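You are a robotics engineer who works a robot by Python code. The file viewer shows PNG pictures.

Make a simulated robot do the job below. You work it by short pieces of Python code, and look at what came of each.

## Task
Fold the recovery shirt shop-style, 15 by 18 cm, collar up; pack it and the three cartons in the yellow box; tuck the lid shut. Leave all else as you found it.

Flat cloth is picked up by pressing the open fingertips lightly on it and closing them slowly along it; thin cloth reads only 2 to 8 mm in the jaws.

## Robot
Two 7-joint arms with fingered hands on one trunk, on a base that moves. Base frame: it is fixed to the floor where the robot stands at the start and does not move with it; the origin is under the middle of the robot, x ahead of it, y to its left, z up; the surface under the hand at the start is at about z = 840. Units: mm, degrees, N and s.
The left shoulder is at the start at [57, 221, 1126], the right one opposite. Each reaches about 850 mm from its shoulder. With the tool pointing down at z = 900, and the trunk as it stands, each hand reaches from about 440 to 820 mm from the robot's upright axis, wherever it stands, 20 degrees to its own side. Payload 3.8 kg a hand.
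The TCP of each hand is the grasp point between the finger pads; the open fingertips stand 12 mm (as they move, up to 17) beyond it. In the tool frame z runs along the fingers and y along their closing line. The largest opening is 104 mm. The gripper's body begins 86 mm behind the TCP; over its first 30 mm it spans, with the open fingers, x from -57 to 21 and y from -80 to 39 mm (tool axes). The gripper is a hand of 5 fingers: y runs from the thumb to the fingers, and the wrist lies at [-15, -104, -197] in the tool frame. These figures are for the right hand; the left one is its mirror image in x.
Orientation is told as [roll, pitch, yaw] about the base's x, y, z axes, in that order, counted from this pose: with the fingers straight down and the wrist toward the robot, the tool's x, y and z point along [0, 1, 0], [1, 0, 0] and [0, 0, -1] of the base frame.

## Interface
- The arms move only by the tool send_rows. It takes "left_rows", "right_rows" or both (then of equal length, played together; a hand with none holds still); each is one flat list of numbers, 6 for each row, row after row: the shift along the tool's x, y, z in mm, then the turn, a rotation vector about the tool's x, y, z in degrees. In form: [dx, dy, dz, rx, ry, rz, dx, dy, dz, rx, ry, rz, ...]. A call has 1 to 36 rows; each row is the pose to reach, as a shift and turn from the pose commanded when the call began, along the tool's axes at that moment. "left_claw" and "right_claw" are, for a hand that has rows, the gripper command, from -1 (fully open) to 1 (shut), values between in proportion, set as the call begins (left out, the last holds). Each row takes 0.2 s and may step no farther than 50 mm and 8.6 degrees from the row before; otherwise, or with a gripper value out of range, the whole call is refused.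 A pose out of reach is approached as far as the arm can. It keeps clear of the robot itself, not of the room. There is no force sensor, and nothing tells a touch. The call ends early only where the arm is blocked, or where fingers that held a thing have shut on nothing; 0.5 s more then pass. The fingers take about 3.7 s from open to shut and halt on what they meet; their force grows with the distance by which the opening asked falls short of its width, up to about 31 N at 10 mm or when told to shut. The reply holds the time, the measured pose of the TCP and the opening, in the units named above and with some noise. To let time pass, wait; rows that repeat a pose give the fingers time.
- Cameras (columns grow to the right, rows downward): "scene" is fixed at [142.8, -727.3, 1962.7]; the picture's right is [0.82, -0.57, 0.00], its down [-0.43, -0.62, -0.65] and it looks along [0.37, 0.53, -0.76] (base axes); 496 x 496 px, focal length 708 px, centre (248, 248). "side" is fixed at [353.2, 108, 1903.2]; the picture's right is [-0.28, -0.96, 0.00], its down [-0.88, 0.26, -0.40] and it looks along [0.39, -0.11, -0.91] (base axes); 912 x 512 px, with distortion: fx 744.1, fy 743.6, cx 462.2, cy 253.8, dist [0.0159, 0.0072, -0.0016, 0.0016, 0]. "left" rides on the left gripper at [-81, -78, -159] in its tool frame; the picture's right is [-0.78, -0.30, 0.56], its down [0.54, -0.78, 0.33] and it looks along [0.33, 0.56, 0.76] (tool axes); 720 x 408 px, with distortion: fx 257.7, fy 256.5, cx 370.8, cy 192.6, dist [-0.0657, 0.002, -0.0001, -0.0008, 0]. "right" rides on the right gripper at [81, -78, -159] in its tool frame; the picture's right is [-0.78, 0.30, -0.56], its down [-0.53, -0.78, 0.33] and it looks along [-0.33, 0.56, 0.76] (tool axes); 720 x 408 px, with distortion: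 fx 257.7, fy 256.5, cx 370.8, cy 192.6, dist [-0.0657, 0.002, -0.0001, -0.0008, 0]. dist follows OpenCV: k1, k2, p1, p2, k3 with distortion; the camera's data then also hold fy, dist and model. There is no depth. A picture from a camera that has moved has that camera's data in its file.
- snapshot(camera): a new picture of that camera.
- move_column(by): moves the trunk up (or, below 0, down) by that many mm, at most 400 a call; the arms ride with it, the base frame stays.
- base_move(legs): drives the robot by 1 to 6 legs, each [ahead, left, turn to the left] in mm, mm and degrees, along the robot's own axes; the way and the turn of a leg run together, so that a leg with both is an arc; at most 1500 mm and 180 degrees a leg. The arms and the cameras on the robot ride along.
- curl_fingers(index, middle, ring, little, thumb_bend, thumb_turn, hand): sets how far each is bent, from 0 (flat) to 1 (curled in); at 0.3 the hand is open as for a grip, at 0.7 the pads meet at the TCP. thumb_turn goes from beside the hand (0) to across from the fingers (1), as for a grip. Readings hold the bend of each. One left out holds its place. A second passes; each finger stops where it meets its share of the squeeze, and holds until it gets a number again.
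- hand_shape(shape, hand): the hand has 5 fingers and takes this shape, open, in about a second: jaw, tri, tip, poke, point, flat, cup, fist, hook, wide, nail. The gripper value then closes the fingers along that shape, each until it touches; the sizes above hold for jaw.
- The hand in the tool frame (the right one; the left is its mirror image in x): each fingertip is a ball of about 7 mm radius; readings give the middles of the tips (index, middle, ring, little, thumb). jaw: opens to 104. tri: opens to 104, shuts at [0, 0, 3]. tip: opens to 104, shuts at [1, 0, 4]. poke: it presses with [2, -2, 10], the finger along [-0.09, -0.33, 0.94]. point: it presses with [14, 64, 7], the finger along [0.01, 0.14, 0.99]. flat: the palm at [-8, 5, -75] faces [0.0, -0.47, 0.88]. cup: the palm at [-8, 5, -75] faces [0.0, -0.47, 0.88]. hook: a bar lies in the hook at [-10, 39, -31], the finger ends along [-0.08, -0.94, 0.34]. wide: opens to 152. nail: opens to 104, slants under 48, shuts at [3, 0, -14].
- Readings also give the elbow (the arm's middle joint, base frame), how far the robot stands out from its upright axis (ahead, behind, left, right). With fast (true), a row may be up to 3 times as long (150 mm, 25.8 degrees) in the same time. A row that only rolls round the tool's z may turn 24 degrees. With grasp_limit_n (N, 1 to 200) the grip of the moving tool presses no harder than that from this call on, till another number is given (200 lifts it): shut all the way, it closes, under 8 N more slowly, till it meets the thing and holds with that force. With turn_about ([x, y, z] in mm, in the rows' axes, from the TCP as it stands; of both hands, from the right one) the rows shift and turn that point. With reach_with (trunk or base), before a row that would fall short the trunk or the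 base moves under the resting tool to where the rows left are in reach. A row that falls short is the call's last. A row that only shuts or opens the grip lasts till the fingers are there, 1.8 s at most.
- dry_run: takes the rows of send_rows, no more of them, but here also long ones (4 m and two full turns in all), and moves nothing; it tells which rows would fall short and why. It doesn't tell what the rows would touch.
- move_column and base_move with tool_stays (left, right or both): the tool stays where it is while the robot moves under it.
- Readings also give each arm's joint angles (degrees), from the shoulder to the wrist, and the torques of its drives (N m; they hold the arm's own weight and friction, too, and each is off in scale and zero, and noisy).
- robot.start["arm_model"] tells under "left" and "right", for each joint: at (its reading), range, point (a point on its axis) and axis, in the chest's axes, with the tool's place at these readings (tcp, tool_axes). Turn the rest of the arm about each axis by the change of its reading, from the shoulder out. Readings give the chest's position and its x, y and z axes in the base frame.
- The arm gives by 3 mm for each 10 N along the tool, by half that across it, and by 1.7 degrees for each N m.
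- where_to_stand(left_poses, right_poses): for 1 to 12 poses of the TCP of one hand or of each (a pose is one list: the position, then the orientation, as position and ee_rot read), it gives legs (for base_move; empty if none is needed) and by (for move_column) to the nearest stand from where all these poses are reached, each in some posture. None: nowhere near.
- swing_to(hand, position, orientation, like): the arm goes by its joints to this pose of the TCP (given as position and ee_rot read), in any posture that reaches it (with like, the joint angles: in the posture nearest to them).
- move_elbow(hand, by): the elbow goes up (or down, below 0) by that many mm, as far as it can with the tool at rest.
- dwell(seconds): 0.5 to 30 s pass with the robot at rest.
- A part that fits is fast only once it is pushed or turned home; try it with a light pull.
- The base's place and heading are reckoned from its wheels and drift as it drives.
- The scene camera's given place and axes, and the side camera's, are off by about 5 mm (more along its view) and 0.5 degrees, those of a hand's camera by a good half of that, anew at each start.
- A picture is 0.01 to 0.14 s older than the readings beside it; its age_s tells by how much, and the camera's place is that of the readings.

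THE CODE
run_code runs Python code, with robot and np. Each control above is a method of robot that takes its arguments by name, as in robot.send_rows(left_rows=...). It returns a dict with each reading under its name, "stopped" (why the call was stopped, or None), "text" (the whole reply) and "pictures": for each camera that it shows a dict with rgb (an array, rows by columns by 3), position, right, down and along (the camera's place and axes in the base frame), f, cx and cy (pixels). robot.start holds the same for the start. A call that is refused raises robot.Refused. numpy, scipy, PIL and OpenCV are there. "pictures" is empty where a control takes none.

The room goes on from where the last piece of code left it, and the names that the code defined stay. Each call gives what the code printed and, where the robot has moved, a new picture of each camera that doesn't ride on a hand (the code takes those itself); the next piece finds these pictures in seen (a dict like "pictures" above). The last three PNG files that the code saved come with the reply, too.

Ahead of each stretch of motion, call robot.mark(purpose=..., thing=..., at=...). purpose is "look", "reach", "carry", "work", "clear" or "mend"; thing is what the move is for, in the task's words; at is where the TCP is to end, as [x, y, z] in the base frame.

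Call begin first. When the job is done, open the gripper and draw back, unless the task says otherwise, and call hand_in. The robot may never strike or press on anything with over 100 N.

Request:
begin()

```text
The code runs in /workdir/runs/start0.
clock: 0.0
left_position: [391.4, 304.2, 977.3]
left_ee_rot: [0.5, -0.1, 0.2]
left_grip_width: 103.7
left_shape: jaw
left_bend: [0.3, 0.3, 0.3, 0.3, 0.3, 0.97]
left_fingertips: [[-6.7, 58.5, 2.7], [11.0, 59.4, 3.8], [28.4, 60.3, -0.3], [42.7, 57.1, -18.6], [-0.6, -59.3, 2.3]]
left_joint angles: [16.1, 41.1, 20.4, 143.3, 48.8, -111.0, 23.0]
left_joint torques: [6.36, 7.28, 3.64, 2.27, -0.3, 0.73, 0.01]
left_elbow: [109.0, 421.0, 917.0]
right_position: [459.4, -47.9, 1029.4]
right_ee_rot: [0.1, 0.2, 0.3]
right_grip_width: 103.7
right_shape: jaw
right_bend: [0.3, 0.3, 0.3, 0.3, 0.3, 0.97]
right_fingertips: [[5.9, 57.7, 2.9], [-10.7, 58.8, 4.0], [-28.2, 59.5, -0.1], [-43.3, 57.1, -19.3], [0.5, -59.2, 2.4]]
right_joint angles: [103.3, 38.2, -75.4, 122.3, -115.2, 97.4, -101.2]
right_joint torques: [11.93, -0.37, 7.3, -0.73, -0.73, -0.05, -0.02]
right_elbow: [303.0, -379.2, 1149.7]
trunk travel left (down, up): [-206.0, 251.0]
robot x, y, heading: [-3.4, -2.4, 0.2]
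stands out: [540.0, 320.0, 500.0, 440.0]
chest position: [17.9, 0.0, 1132.4]
chest axes: [[0.9864, 0.0, -0.1646], [0.0, 1.0, -0.0001], [0.1646, 0.0001, 0.9864]]
at 0 s; pictures: scene, side
```

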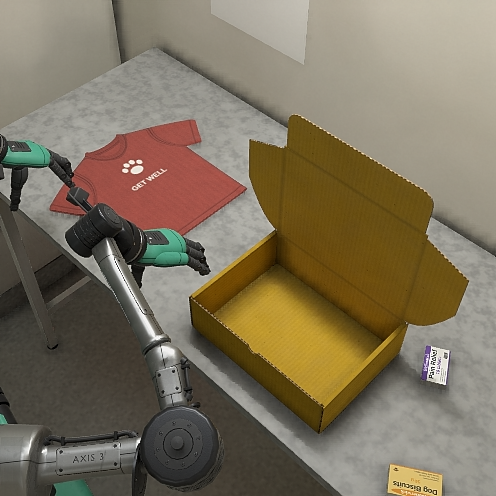

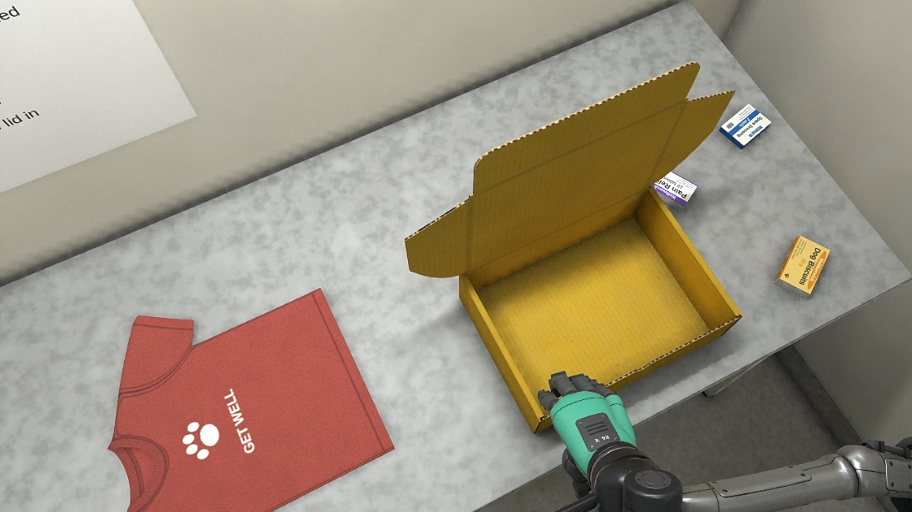

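```python
import numpy as np, cv2, json
from PIL import Image
print(robot.start.keys())
print(robot.start['text'])
print(json.dumps(robot.start['arm_model'],default=str))
P={}
for c in ['scene','side','left','right']:
    r=robot.snapshot(camera=c)
    P[c]=r['pictures'][c]
    print(c,{k:v for k,v in P[c].items() if k!='rgb'})
def save(name,rgb,s=1,box=None):
    im=Image.fromarray(np.asarray(rgb).astype(np.uint8))
    if box: im=im.crop(box)
    if s!=1: im=im.resize((int(im.width*s),int(im.height*s)),Image.BICUBIC)
    im.save(name)
save('l.png',P['left']['rgb'],2);save('r.png',P['right']['rgb'],2);save('sc.png',P['scene']['rgb'],3)
```

```text
dict_keys(['stopped', 'text', 'clock', 'left_position', 'left_ee_rot', 'left_grip_width', 'left_shape', 'left_bend', 'left_fingertips', 'left_joint angles', 'left_joint torques', 'left_elbow', 'right_position', 'right_ee_rot', 'right_grip_width', 'right_shape', 'right_bend', 'right_fingertips', 'right_joint angles', 'right_joint torques', 'right_elbow', 'trunk travel left (down, up)', 'robot x, y, heading', 'stands out', 'chest position', 'chest axes', 'pictures', 'arm_model'])
clock: 0.0
left_position: [391.4, 304.2, 977.3]
left_ee_rot: [0.5, -0.1, 0.2]
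left_grip_width: 103.7
left_shape: jaw
left_bend: [0.3, 0.3, 0.3, 0.3, 0.3, 0.97]
left_fingertips: [[-6.7, 58.5, 2.7], [11.0, 59.4, 3.8], [28.4, 60.3, -0.3], [42.7, 57.1, -18.6], [-0.6, -59.3, 2.3]]
left_joint angles: [16.1, 41.1, 20.4, 143.3, 48.8, -111.0, 23.0]
left_joint torques: [6.36, 7.28, 3.64, 2.27, -0.3, 0.73, 0.01]
left_elbow: [109.0, 421.0, 917.0]
right_position: [459.4, -47.9, 1029.4]
right_ee_rot: [0.1, 0.2, 0.3]
right_grip_width: 103.7
right_shape: jaw
right_bend: [0.3, 0.3, 0.3, 0.3, 0.3, 0.97]
right_fingertips: [[5.9, 57.7, 2.9], [-10.7, 58.8, 4.0], [-28.2, 59.5, -0.1], [-43.3, 57.1, -19.3], [0.5, -59.2, 2.4]]
right_joint angles: [103.3, 38.2, -75.4, 122.3, -115.2, 97.4, -101.2]
right_joint torques: [11.93, -0.37, 7.3, -0.73, -0.73, -0.05, -0.02]
right_elbow: [303.0, -379.2, 1149.7]
trunk travel left (down, up): [-206.0, 251.0]
robot x, y, heading: [-3.4, -2.4, 0.2]
stands out: [540.0, 320.0, 500.0, 440.0]
chest position: [17.9, 0.0, 1132.4]
chest axes: [[0.9864, 0.0, -0.1646], [0.0, 1.0, -0.0001], [0.1646, 0.0001, 0.9864]]
{"left": {"at": [16.11, 41.11, 20.41, 143.32, 48.79, -111.01, 23.04], "range": [[-66.0, 170.0], [-23.0, 147.0], [-147.0, 147.0], [2.0, 144.0], [-164.0, 164.0], [-115.0, 115.0], [-172.0, 172.0]], "point": [[39.7, 152.0, 0.2], [39.7, 221.0, 0.2], [58.0, 278.7, -63.2], [125.5, 420.8, -196.9], [183.9, 399.8, -107.2], [258.0, 317.2, 86.2], [297.9, 317.6, 48.4]], "axis": [[0.0, -1.0, -0.0001], [0.9607, 0.0, 0.2777], [-0.2092, -0.6576, 0.7237], [0.5062, -0.7061, -0.4952], [-0.332, 0.3705, -0.8675], [-0.2654, -0.9192, -0.291], [-0.7259, -0.0081, 0.6877]], "slides": [false, false, false, false, false, false, false], "tcp": [393.7, 304.1, -91.1], "tool_axes": [[-0.0041, 1.0, 0.0075], [0.9861, 0.0027, 0.1659], [0.1658, 0.0081, -0.9861]]}, "right":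 {"at": [103.26, 38.24, -75.35, 122.3, -115.18, 97.38, -101.16], "range": [[-66.0, 170.0], [-23.0, 147.0], [-147.0, 147.0], [2.0, 144.0], [-164.0, 164.0], [-115.0, 115.0], [-172.0, 172.0]], "point": [[39.7, -152.1, 0.2], [39.7, -221.2, 0.2], [106.7, -275.4, 16.0], [278.5, -379.4, 64.2], [309.5, -280.8, 98.7], [317.4, -63.8, 149.5], [357.1, -63.6, 111.5]], "axis": [[0.0, -1.0, -0.0001], [0.2296, 0.0001, -0.9733], [0.7644, -0.619, 0.1803], [-0.3744, -0.1986, 0.9057], [0.0351, 0.9731, 0.2279], [-0.6792, 0.1905, -0.7088], [0.7225, 0.0038, -0.6913]], "slides": [false, false, false, false, false, false, false], "tcp": [452.1, -48.0, -28.3], "tool_axes": [[-0.0049, 1.0, 0.0005], [0.9869, 0.0047, 0.161], [0.161, 0.0012, -0.987]]}}
scene {'position': array([ 142.8, -727.3, 1962.7]), 'right': array([ 0.8203, -0.572 ,  0.    ]), 'down': array([-0.4338, -0.6221, -0.6518]), 'along': array([ 0.3728,  0.5347, -0.7584]), 'f': 708.0, 'cx': 248.0, 'cy': 248.0, 'age_s': 0.105}
side {'position': array([ 353.2,  108. , 1903.2]), 'right': array([-0.2838, -0.9589,  0.    ]), 'down': array([-0.8771,  0.2596, -0.404 ]), 'along': array([ 0.3874, -0.1147, -0.9147]), 'f': 744.1, 'cx': 462.2, 'cy': 253.8, 'fy': 743.6, 'dist': array([ 0.0159,  0.0072, -0.0016,  0.0016,  0.    ]), 'model': 'radial', 'age_s': 0.1}
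left {'position': array([ 314.2,  221.4, 1136. ]), 'right': array([-0.294 , -0.7719, -0.5637]), 'down': array([-0.7777,  0.5361, -0.3283]), 'along': array([ 0.5556,  0.3419, -0.758 ]), 'f': 257.7, 'cx': 370.8, 'cy': 192.6, 'fy': 256.5, 'dist': array([-0.0657,  0.002 , -0.0001, -0.0008,  0.    ]), 'model': 'radial', 'age_s': 0.107}
right {'position': array([ 381.3,   32.9, 1189.1]), 'right': array([ 0.3017, -0.7758,  0.5541]), 'down': array([-0.7761, -0.5374, -0.3299]), 'along': array([ 0.5538, -0.3305, -0.7643]), 'f': 257.7, 'cx': 370.8, 'cy': 192.6, 'fy': 256.5, 'dist': array([-0.0657,  0.002 , -0.0001, -0.0008,  0.    ]), 'model': 'radial', 'age_s': 0.094}
at 0 s; pictures: l.png, r.png, sc.png
```

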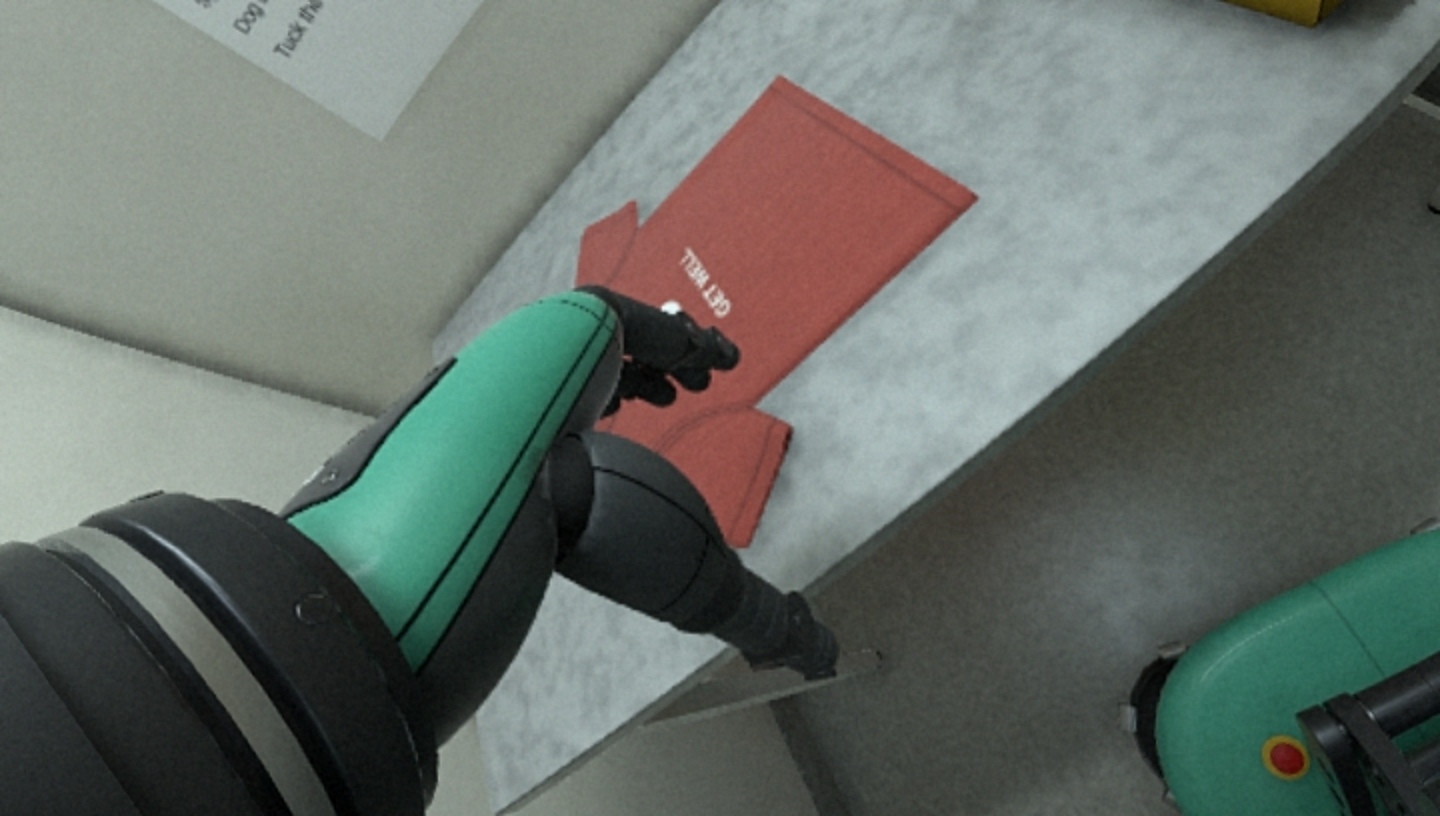

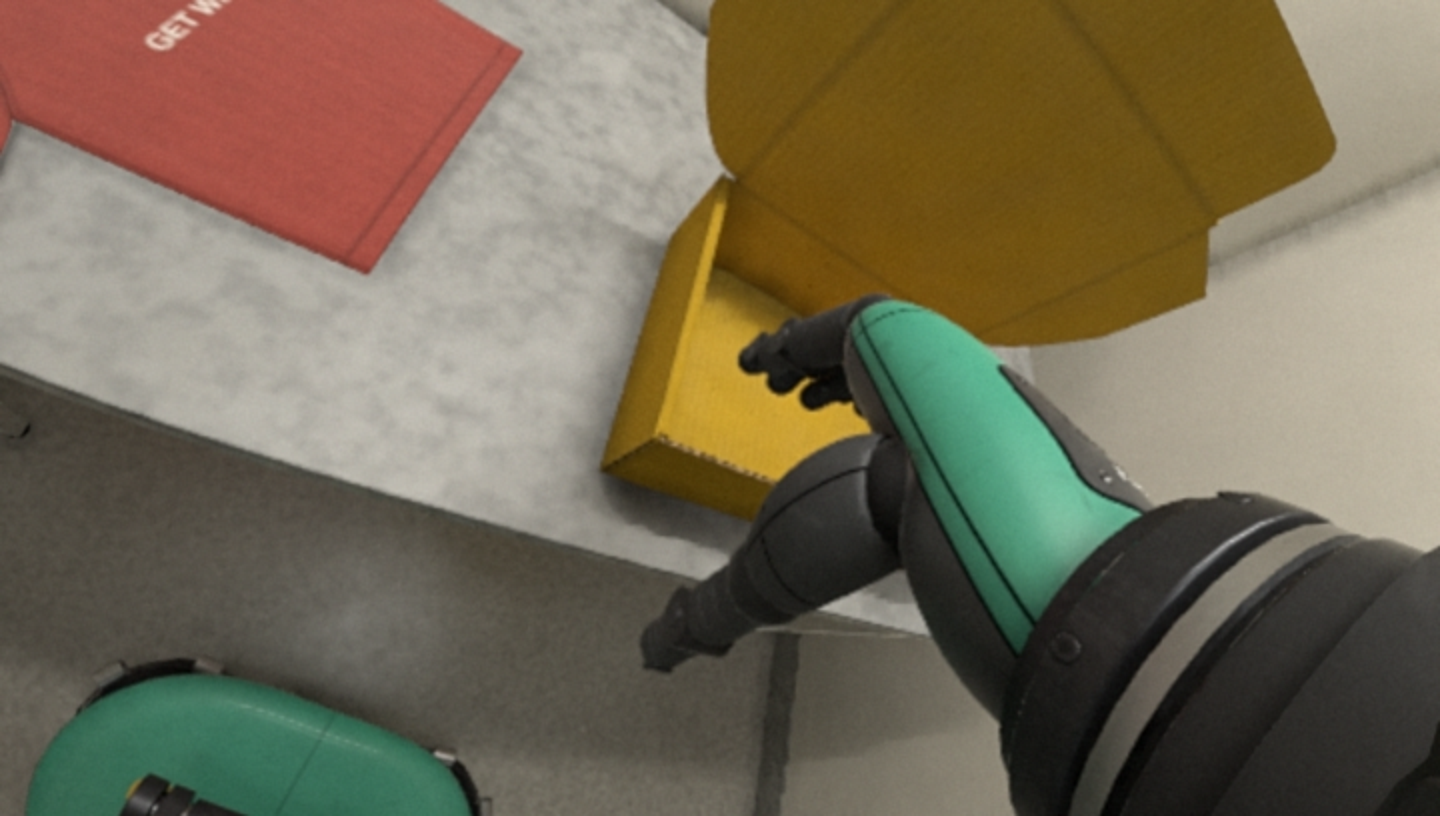

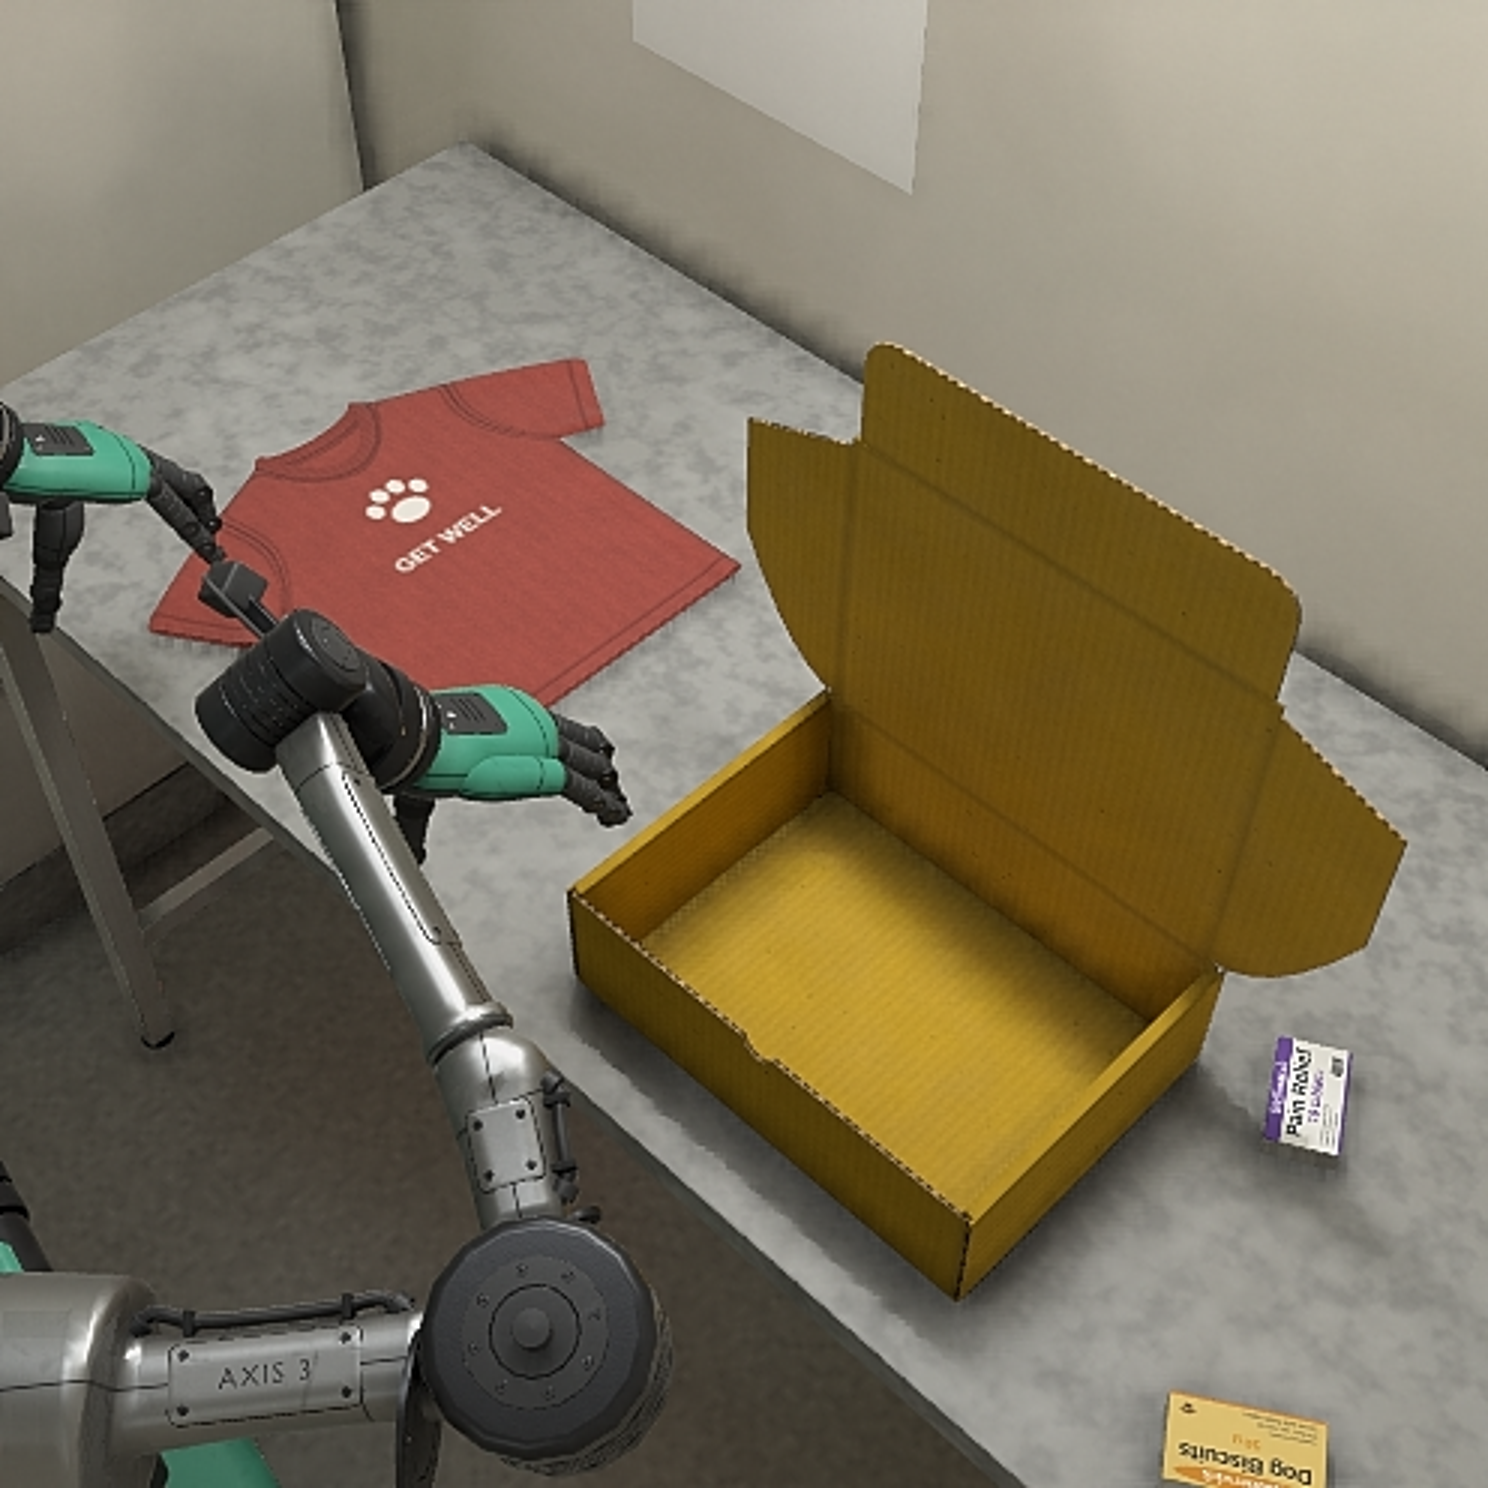

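```python
def camK(p):
    K=np.array([[p['f'],0,p['cx']],[0,p.get('fy',p['f']),p['cy']],[0,0,1.]])
    d=np.array(p.get('dist',np.zeros(5)),float)
    R=np.array([p['right'],p['down'],p['along']],float)
    return K,d,R,np.array(p['position'],float)
def ray(p,uv):
    K,d,R,c=camK(p)
    n=cv2.undistortPointsIter(np.array([[uv]],float),K,d,None,None,(3,100,1e-9))[0,0]
    v=R.T@np.array([n[0],n[1],1]);return c,v/np.linalg.norm(v)
def onz(p,uv,z=840):
    c,v=ray(p,uv);return c+v*(z-c[2])/v[2]
def proj(p,X):
    K,d,R,c=camK(p)
    X=np.atleast_2d(np.array(X,float))
    Y=(X-c)@R.T
    return cv2.projectPoints(Y,np.zeros(3),np.zeros(3),K,d)[0][:,0]
def tri(*obs):
    A=np.zeros((3,3));b=np.zeros(3);rs=[]
    for p,uv in obs:
        c,v=ray(p,uv);M=np.eye(3)-np.outer(v,v);A+=M;b+=M@c;rs.append((c,M))
    X=np.linalg.solve(A,b)
    return X,[round(float(np.linalg.norm(M@(X-c))),1) for c,M in rs]
np.set_printoptions(precision=1,suppress=True,linewidth=150)
def avg(cam,n=6):
    ps=[robot.snapshot(camera=cam)['pictures'][cam] for i in range(n)]
    p=dict(ps[-1]);p['rgb']=np.mean([q['rgb'] for q in ps],0).astype(np.uint8);return p
P0={c:avg(c) for c in ['scene','side','left','right']}
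def crop(name,p,box,s,grid=20):
    im=cv2.resize(np.ascontiguousarray(p['rgb'][box[1]:box[3],box[0]:box[2]]),None,fx=s,fy=s,interpolation=cv2.INTER_CUBIC)
    if grid:
      for x in range((box[0]//grid+1)*grid,box[2],grid):
        X=int((x-box[0]+.5)*s);cv2.line(im,(X,0),(X,10),(255,0,255),1);cv2.putText(im,str(x),(X-12,22),0,.4,(255,0,255),1)
      for y in range((box[1]//grid+1)*grid,box[3],grid):
        Y=int((y-box[1]+.5)*s);cv2.line(im,(0,Y),(10,Y),(255,0,255),1);cv2.putText(im,str(y),(12,Y+4),0,.4,(255,0,255),1)
    Image.fromarray(im).save(name)
crop('a.png',P0['side'],(80,260,430,512),4)
crop('b.png',P0['side'],(390,40,850,450),3)
crop('c.png',P0['left'],(0,0,360,204),4)
```

```text
at 0 s; pictures: a.png, b.png, c.png
```

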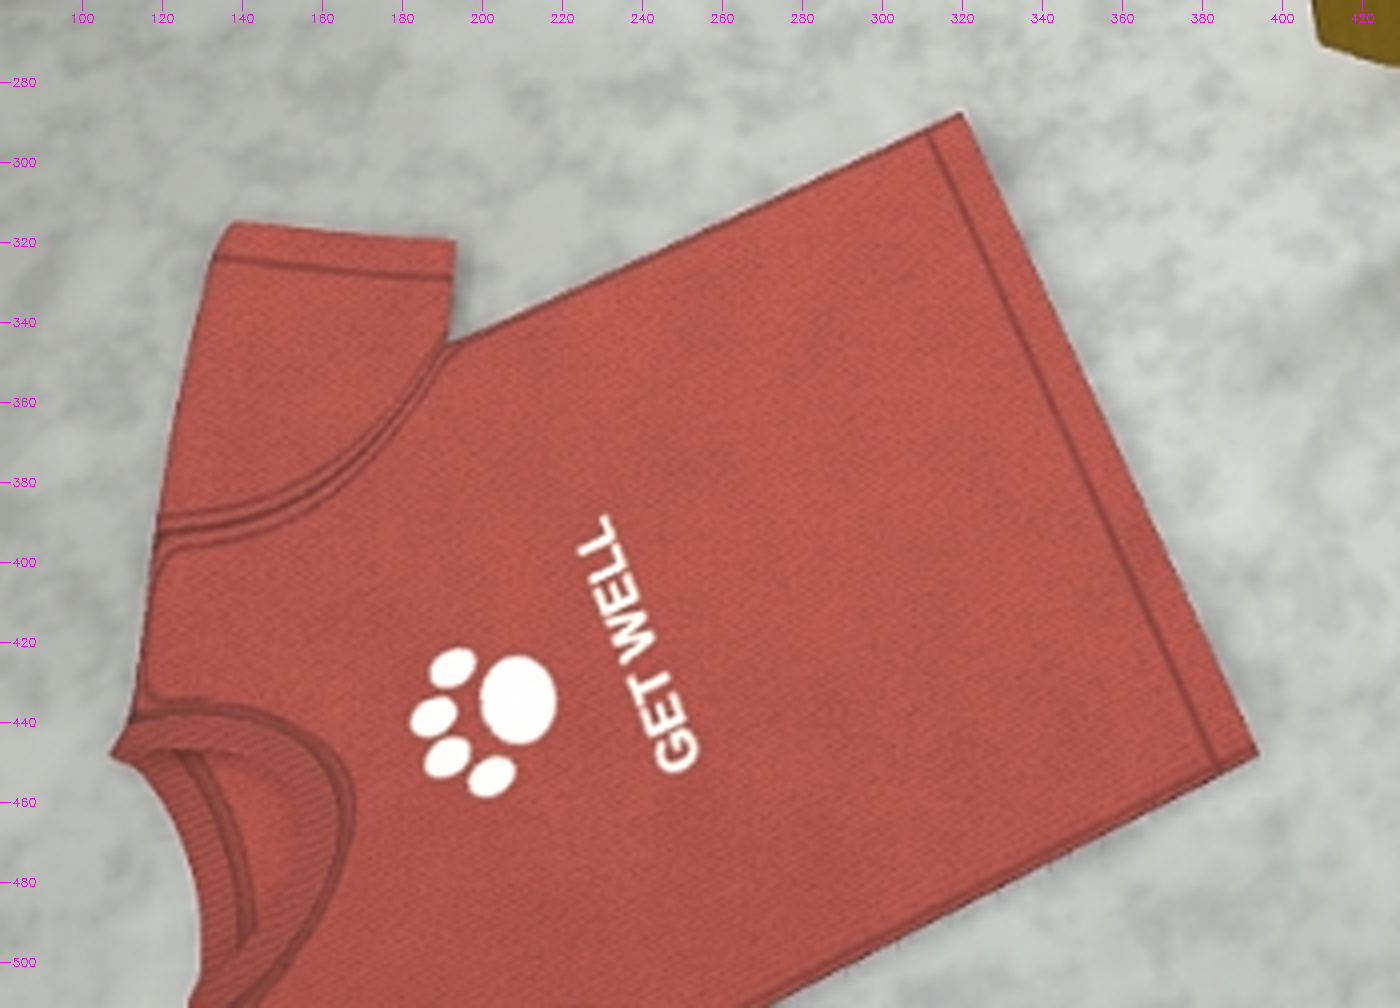

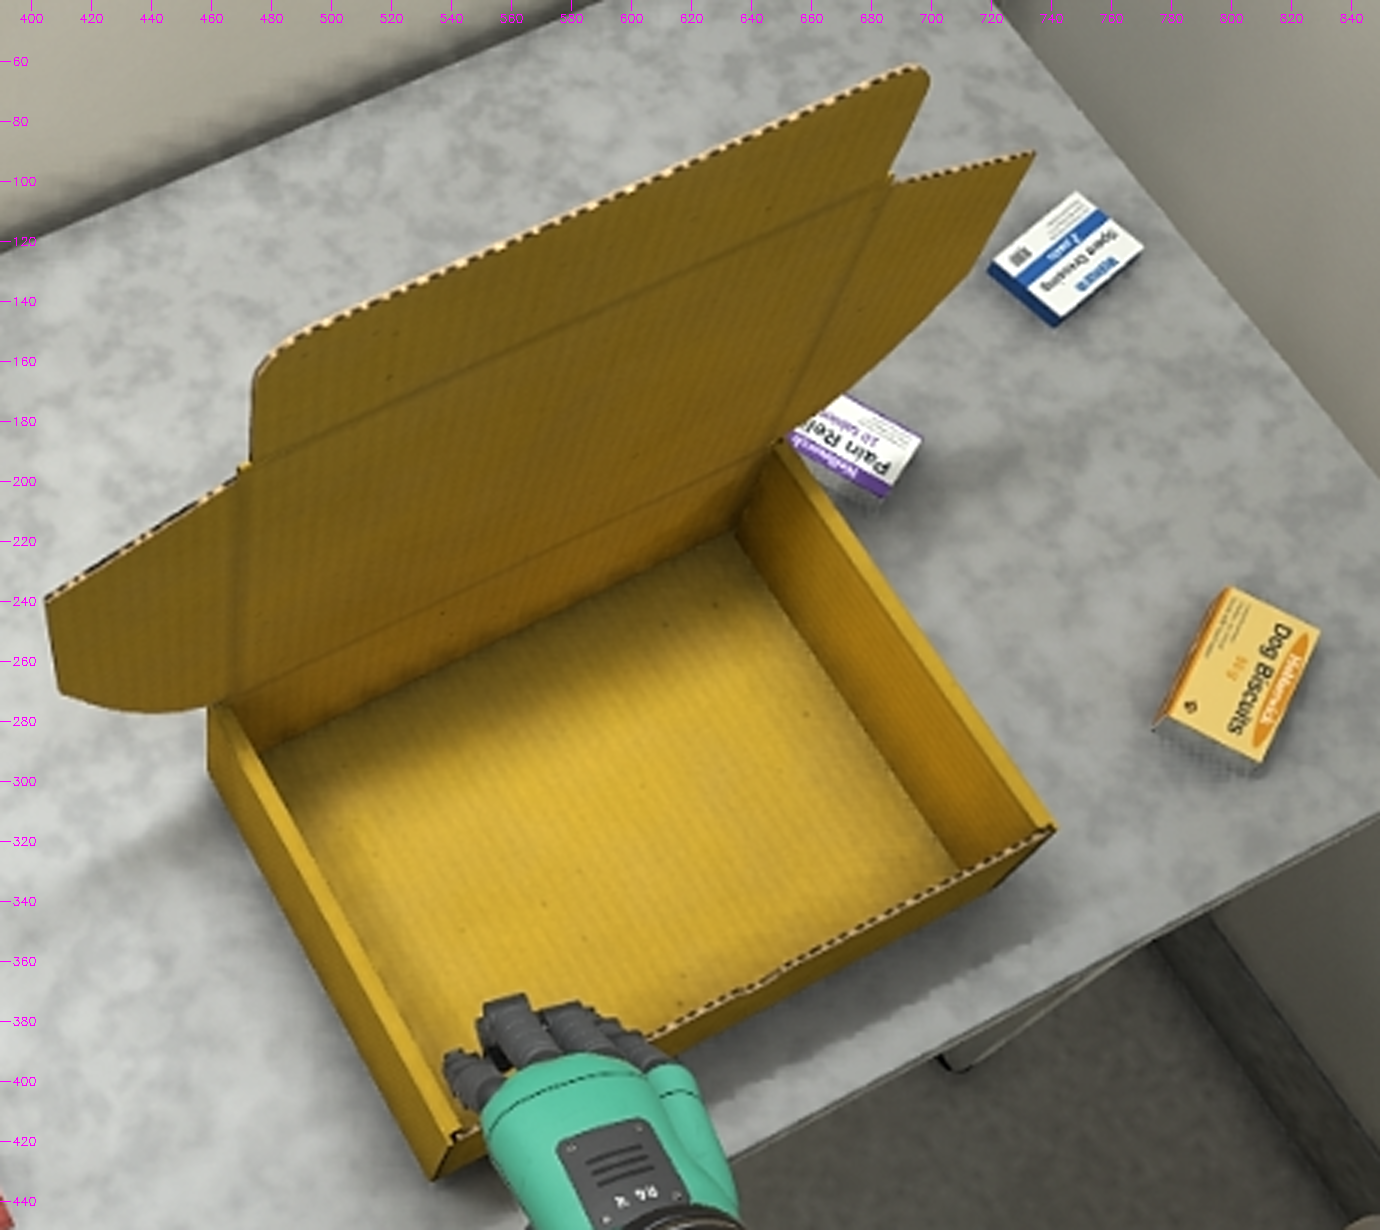

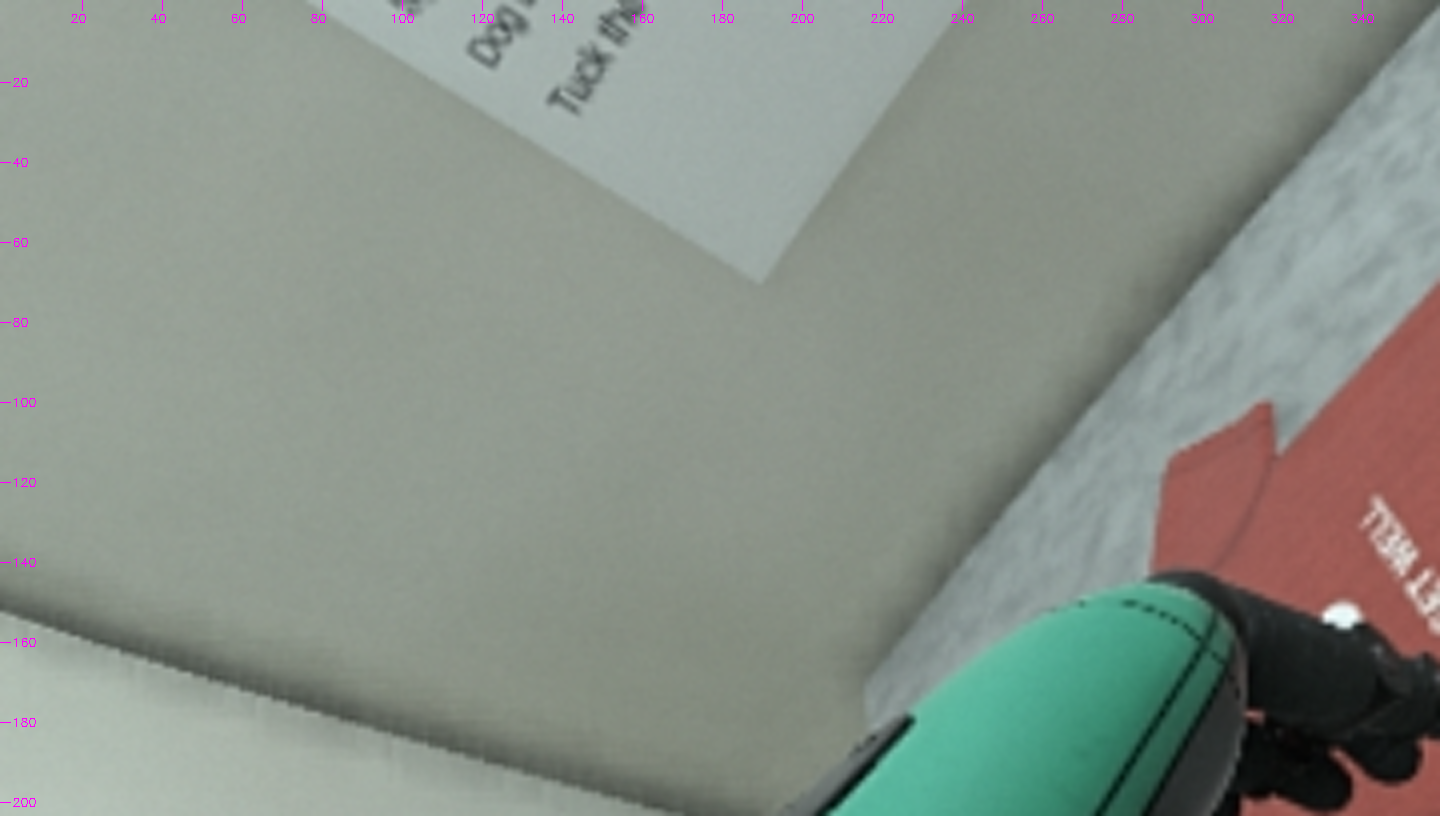

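```python
S,D,Lc,Rc=P0['scene'],P0['side'],P0['left'],P0['right']
def s3(u,v): return ((u+.5)/3-.5,(v+.5)/3-.5)
def h2(u,v): return ((u+.5)/2-.5,(v+.5)/2-.5)
def da(u,v): return (80+(u+.5)/4-.5,260+(v+.5)/4-.5)
def db(u,v): return (390+(u+.5)/3-.5,40+(v+.5)/3-.5)
pts={
'hem far':[(S,s3(741,566)),(D,da(962,112)),(Lc,h2(780,74)),(Rc,h2(523,51))],
'hem near':[(D,da(1259,754)),(Lc,h2(979,197)),(Rc,h2(368,274))],
'armpit far':[(S,s3(560,438)),(D,da(446,344)),(Lc,h2(638,227))],
'armpit near':[(Lc,h2(753,405)),(Rc,h2(12,119))],
'sl far low':[(S,s3(605,425)),(D,da(456,240)),(Lc,h2(636,201))],
'sl far up':[(S,s3(584,359)),(D,da(236,221)),(Lc,h2(583,231))],
'collar far':[(S,s3(353,403)),(D,da(110,753))],
'paw':[(S,s3(411,510)),(D,da(518,700))],
'sl near up':[(S,s3(149,629)),(Lc,h2(750,546))],
'box FL top':[(S,s3(568,890)),(D,db(452,1135)),(Rc,h2(657,436))],
'box FL bot':[(S,s3(576,975)),(D,db(433,1181)),(Rc,h2(601,469)),(Lc,h2(1316,27))],
'box FR top':[(S,s3(972,1219)),(D,db(1056,828))],
'box BL top':[(S,s3(827,688)),(D,db(212,706)),(Rc,h2(724,177))],
'box BR top':[(S,s3(1222,970)),(D,db(783,438))],
'box in BL':[(S,s3(830,790)),(D,db(258,757)),(Rc,h2(714,268))],
'lid L':[(S,s3(858,440)),(D,db(245,466))],
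'lid R':[(S,s3(1282,708)),(D,db(892,177))],
'wing L tip':[(S,s3(749,418)),(D,db(45,598))],
'wing L 2':[(S,s3(748,530)),(D,db(60,692))],
'wing R tip':[(S,s3(1407,842)),(D,db(1036,152))],
'wing R 2':[(S,s3(1367,945)),(D,db(972,272))],
'flap L':[(S,s3(880,343)),(D,db(275,352))],
'flap R':[(S,s3(1296,590)),(D,db(922,66))],
'pain a':[(S,s3(1343,1155)),(D,db(923,437))],
'pain b':[(S,s3(1265,1140)),(D,db(889,485))],
'dog a':[(S,s3(1169,1392)),(D,db(1166,716))],
'dog b':[(S,s3(1330,1423)),(D,db(1228,586))],
}
for k,o in pts.items():
    X,e=tri(*o);print(k,X,e,'|',[onz(p,uv)[:2] for p,uv in o] if X[2]<860 else '')
def top(p,z=840,x=(300,1100),y=(-750,850),s=1.):
    xs=np.arange(x[1],x[0],-1/s);ys=np.arange(y[1],y[0],-1/s)
    XX,YY=np.meshgrid(xs,ys,indexing='ij')
    W=np.stack([XX.ravel(),YY.ravel(),np.full(XX.size,z)],1)
    K,d,R,c=camK(p);Y=(W-c)@R.T;a=Y[:,0]/Y[:,2];b=Y[:,1]/Y[:,2];r2=a*a+b*b
    f=1+d[0]*r2+d[1]*r2*r2
    u=K[0,0]*(a*f+2*d[2]*a*b+d[3]*(r2+2*a*a))+K[0,2];v=K[1,1]*(b*f+d[2]*(r2+2*b*b)+2*d[3]*a*b)+K[1,2]
    u[(Y[:,2]<=0)|(r2>5)]=-10
    im=cv2.remap(np.ascontiguousarray(p['rgb']),u.reshape(XX.shape).astype(np.float32),v.reshape(XX.shape).astype(np.float32),cv2.INTER_CUBIC)
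    g=50
    for xx in range(int(np.ceil(x[0]/g))*g,int(x[1]),g):
        r=int(round((x[1]-xx)*s));cv2.putText(im,str(xx),(2,r+4),0,.4,(0,255,255),1)
        for yy in range(int(np.ceil(y[0]/g))*g,int(y[1]),g):
            cc=int(round((y[1]-yy)*s));cv2.drawMarker(im,(cc,r),(0,255,255),cv2.MARKER_CROSS,5)
    for yy in range(int(np.ceil(y[0]/g))*g,int(y[1]),g):
        cv2.putText(im,str(yy),(int((y[1]-yy)*s)-12,12),0,.4,(0,255,255),1)
    return im
save('a.png',top(S));save('b.png',top(D));save('c.png',top(Lc))
```

```text
hem far [794.4 198.6 853. ] [8.3, 10.0, 2.0, 4.8] | [array([793.6, 211.4]), array([810.9, 199.5]), array([819.9, 196.1]), array([803. , 201.4])]
hem near [541.4 149.9 845.5] [2.5, 1.7, 4.0] | [array([544.9, 150.4]), array([547.8, 147.7]), array([539.5, 151.6])]
armpit far [758.8 396.  856.5] [9.0, 8.6, 2.8] | [array([758.2, 412.7]), array([774.6, 401.9]), array([783.9, 403. ])]
armpit near [498.7 344.  853.2] [3.3, 3.3] | [array([511. , 352.2]), array([500.3, 352.7])]
sl far low [795.9 387.5 858. ] [9.6, 9.6, 1.9] | [array([796. , 405.5]), array([814.1, 392.5]), array([825.2, 395.9])]
sl far up [825.2 464.6 859. ] [9.9, 10.2, 1.6] | [array([826. , 485.2]), array([845. , 470.5]), array([857.8, 479. ])]
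collar far [647.1 531.3 852.1] [8.9, 8.9] | [array([643.2, 544.9]), array([659.5, 535. ])]
paw [624.3 393.9 853.1] [9.3, 9.3] | [array([620.2, 407.2]), array([637.2, 396.1])]
sl near up [395.5 360.4 888.4] [5.7, 5.7] | 
box FL top [501.9 -40.1 939.2] [8.7, 9.2, 1.3] | 
box FL bot [501.5 -39.  848.8] [8.5, 6.9, 0.3, 2.3] | [array([495.7, -32.7]), array([509. , -43.7]), array([505. , -40.7]), array([509.4, -45.8])]
box FR top [ 559.6 -349.1  940.1] [5.1, 5.1] | 
box BL top [723.5   1.7 936.9] [6.0, 8.3, 4.2] | 
box BR top [ 780.6 -307.   941.1] [5.9, 5.9] | 
box in BL [709.5 -28.7 871.6] [8.8, 16.0, 14.8] | 
lid L [ 725.1  -13.3 1164.9] [6.5, 6.5] | 
lid R [ 778.9 -297.  1162.4] [5.2, 5.2] | 
wing L tip [ 709.2   70.5 1130.4] [7.2, 7.2] | 
wing L 2 [ 708.9   70.8 1038. ] [7.1, 7.1] | 
wing R tip [ 794.5 -379.  1126.7] [4.9, 4.9] | 
wing R 2 [ 793.3 -379.3 1038.8] [4.7, 4.7] | 
flap L [ 727.3  -23.8 1239.5] [5.6, 5.6] | 
flap R [ 778.2 -285.9 1237.4] [4.3, 4.3] | 
pain a [ 796.1 -412.   862.5] [5.4, 5.4] | 
pain b [ 768.3 -379.9  866.6] [9.9, 9.9] | 
dog a [ 614.  -462.6  863.5] [6.2, 6.2] | 
dog b [ 671.5 -524.8  863.9] [5.0, 5.0] |
at 0 s; pictures: a.png, b.png, c.png
```

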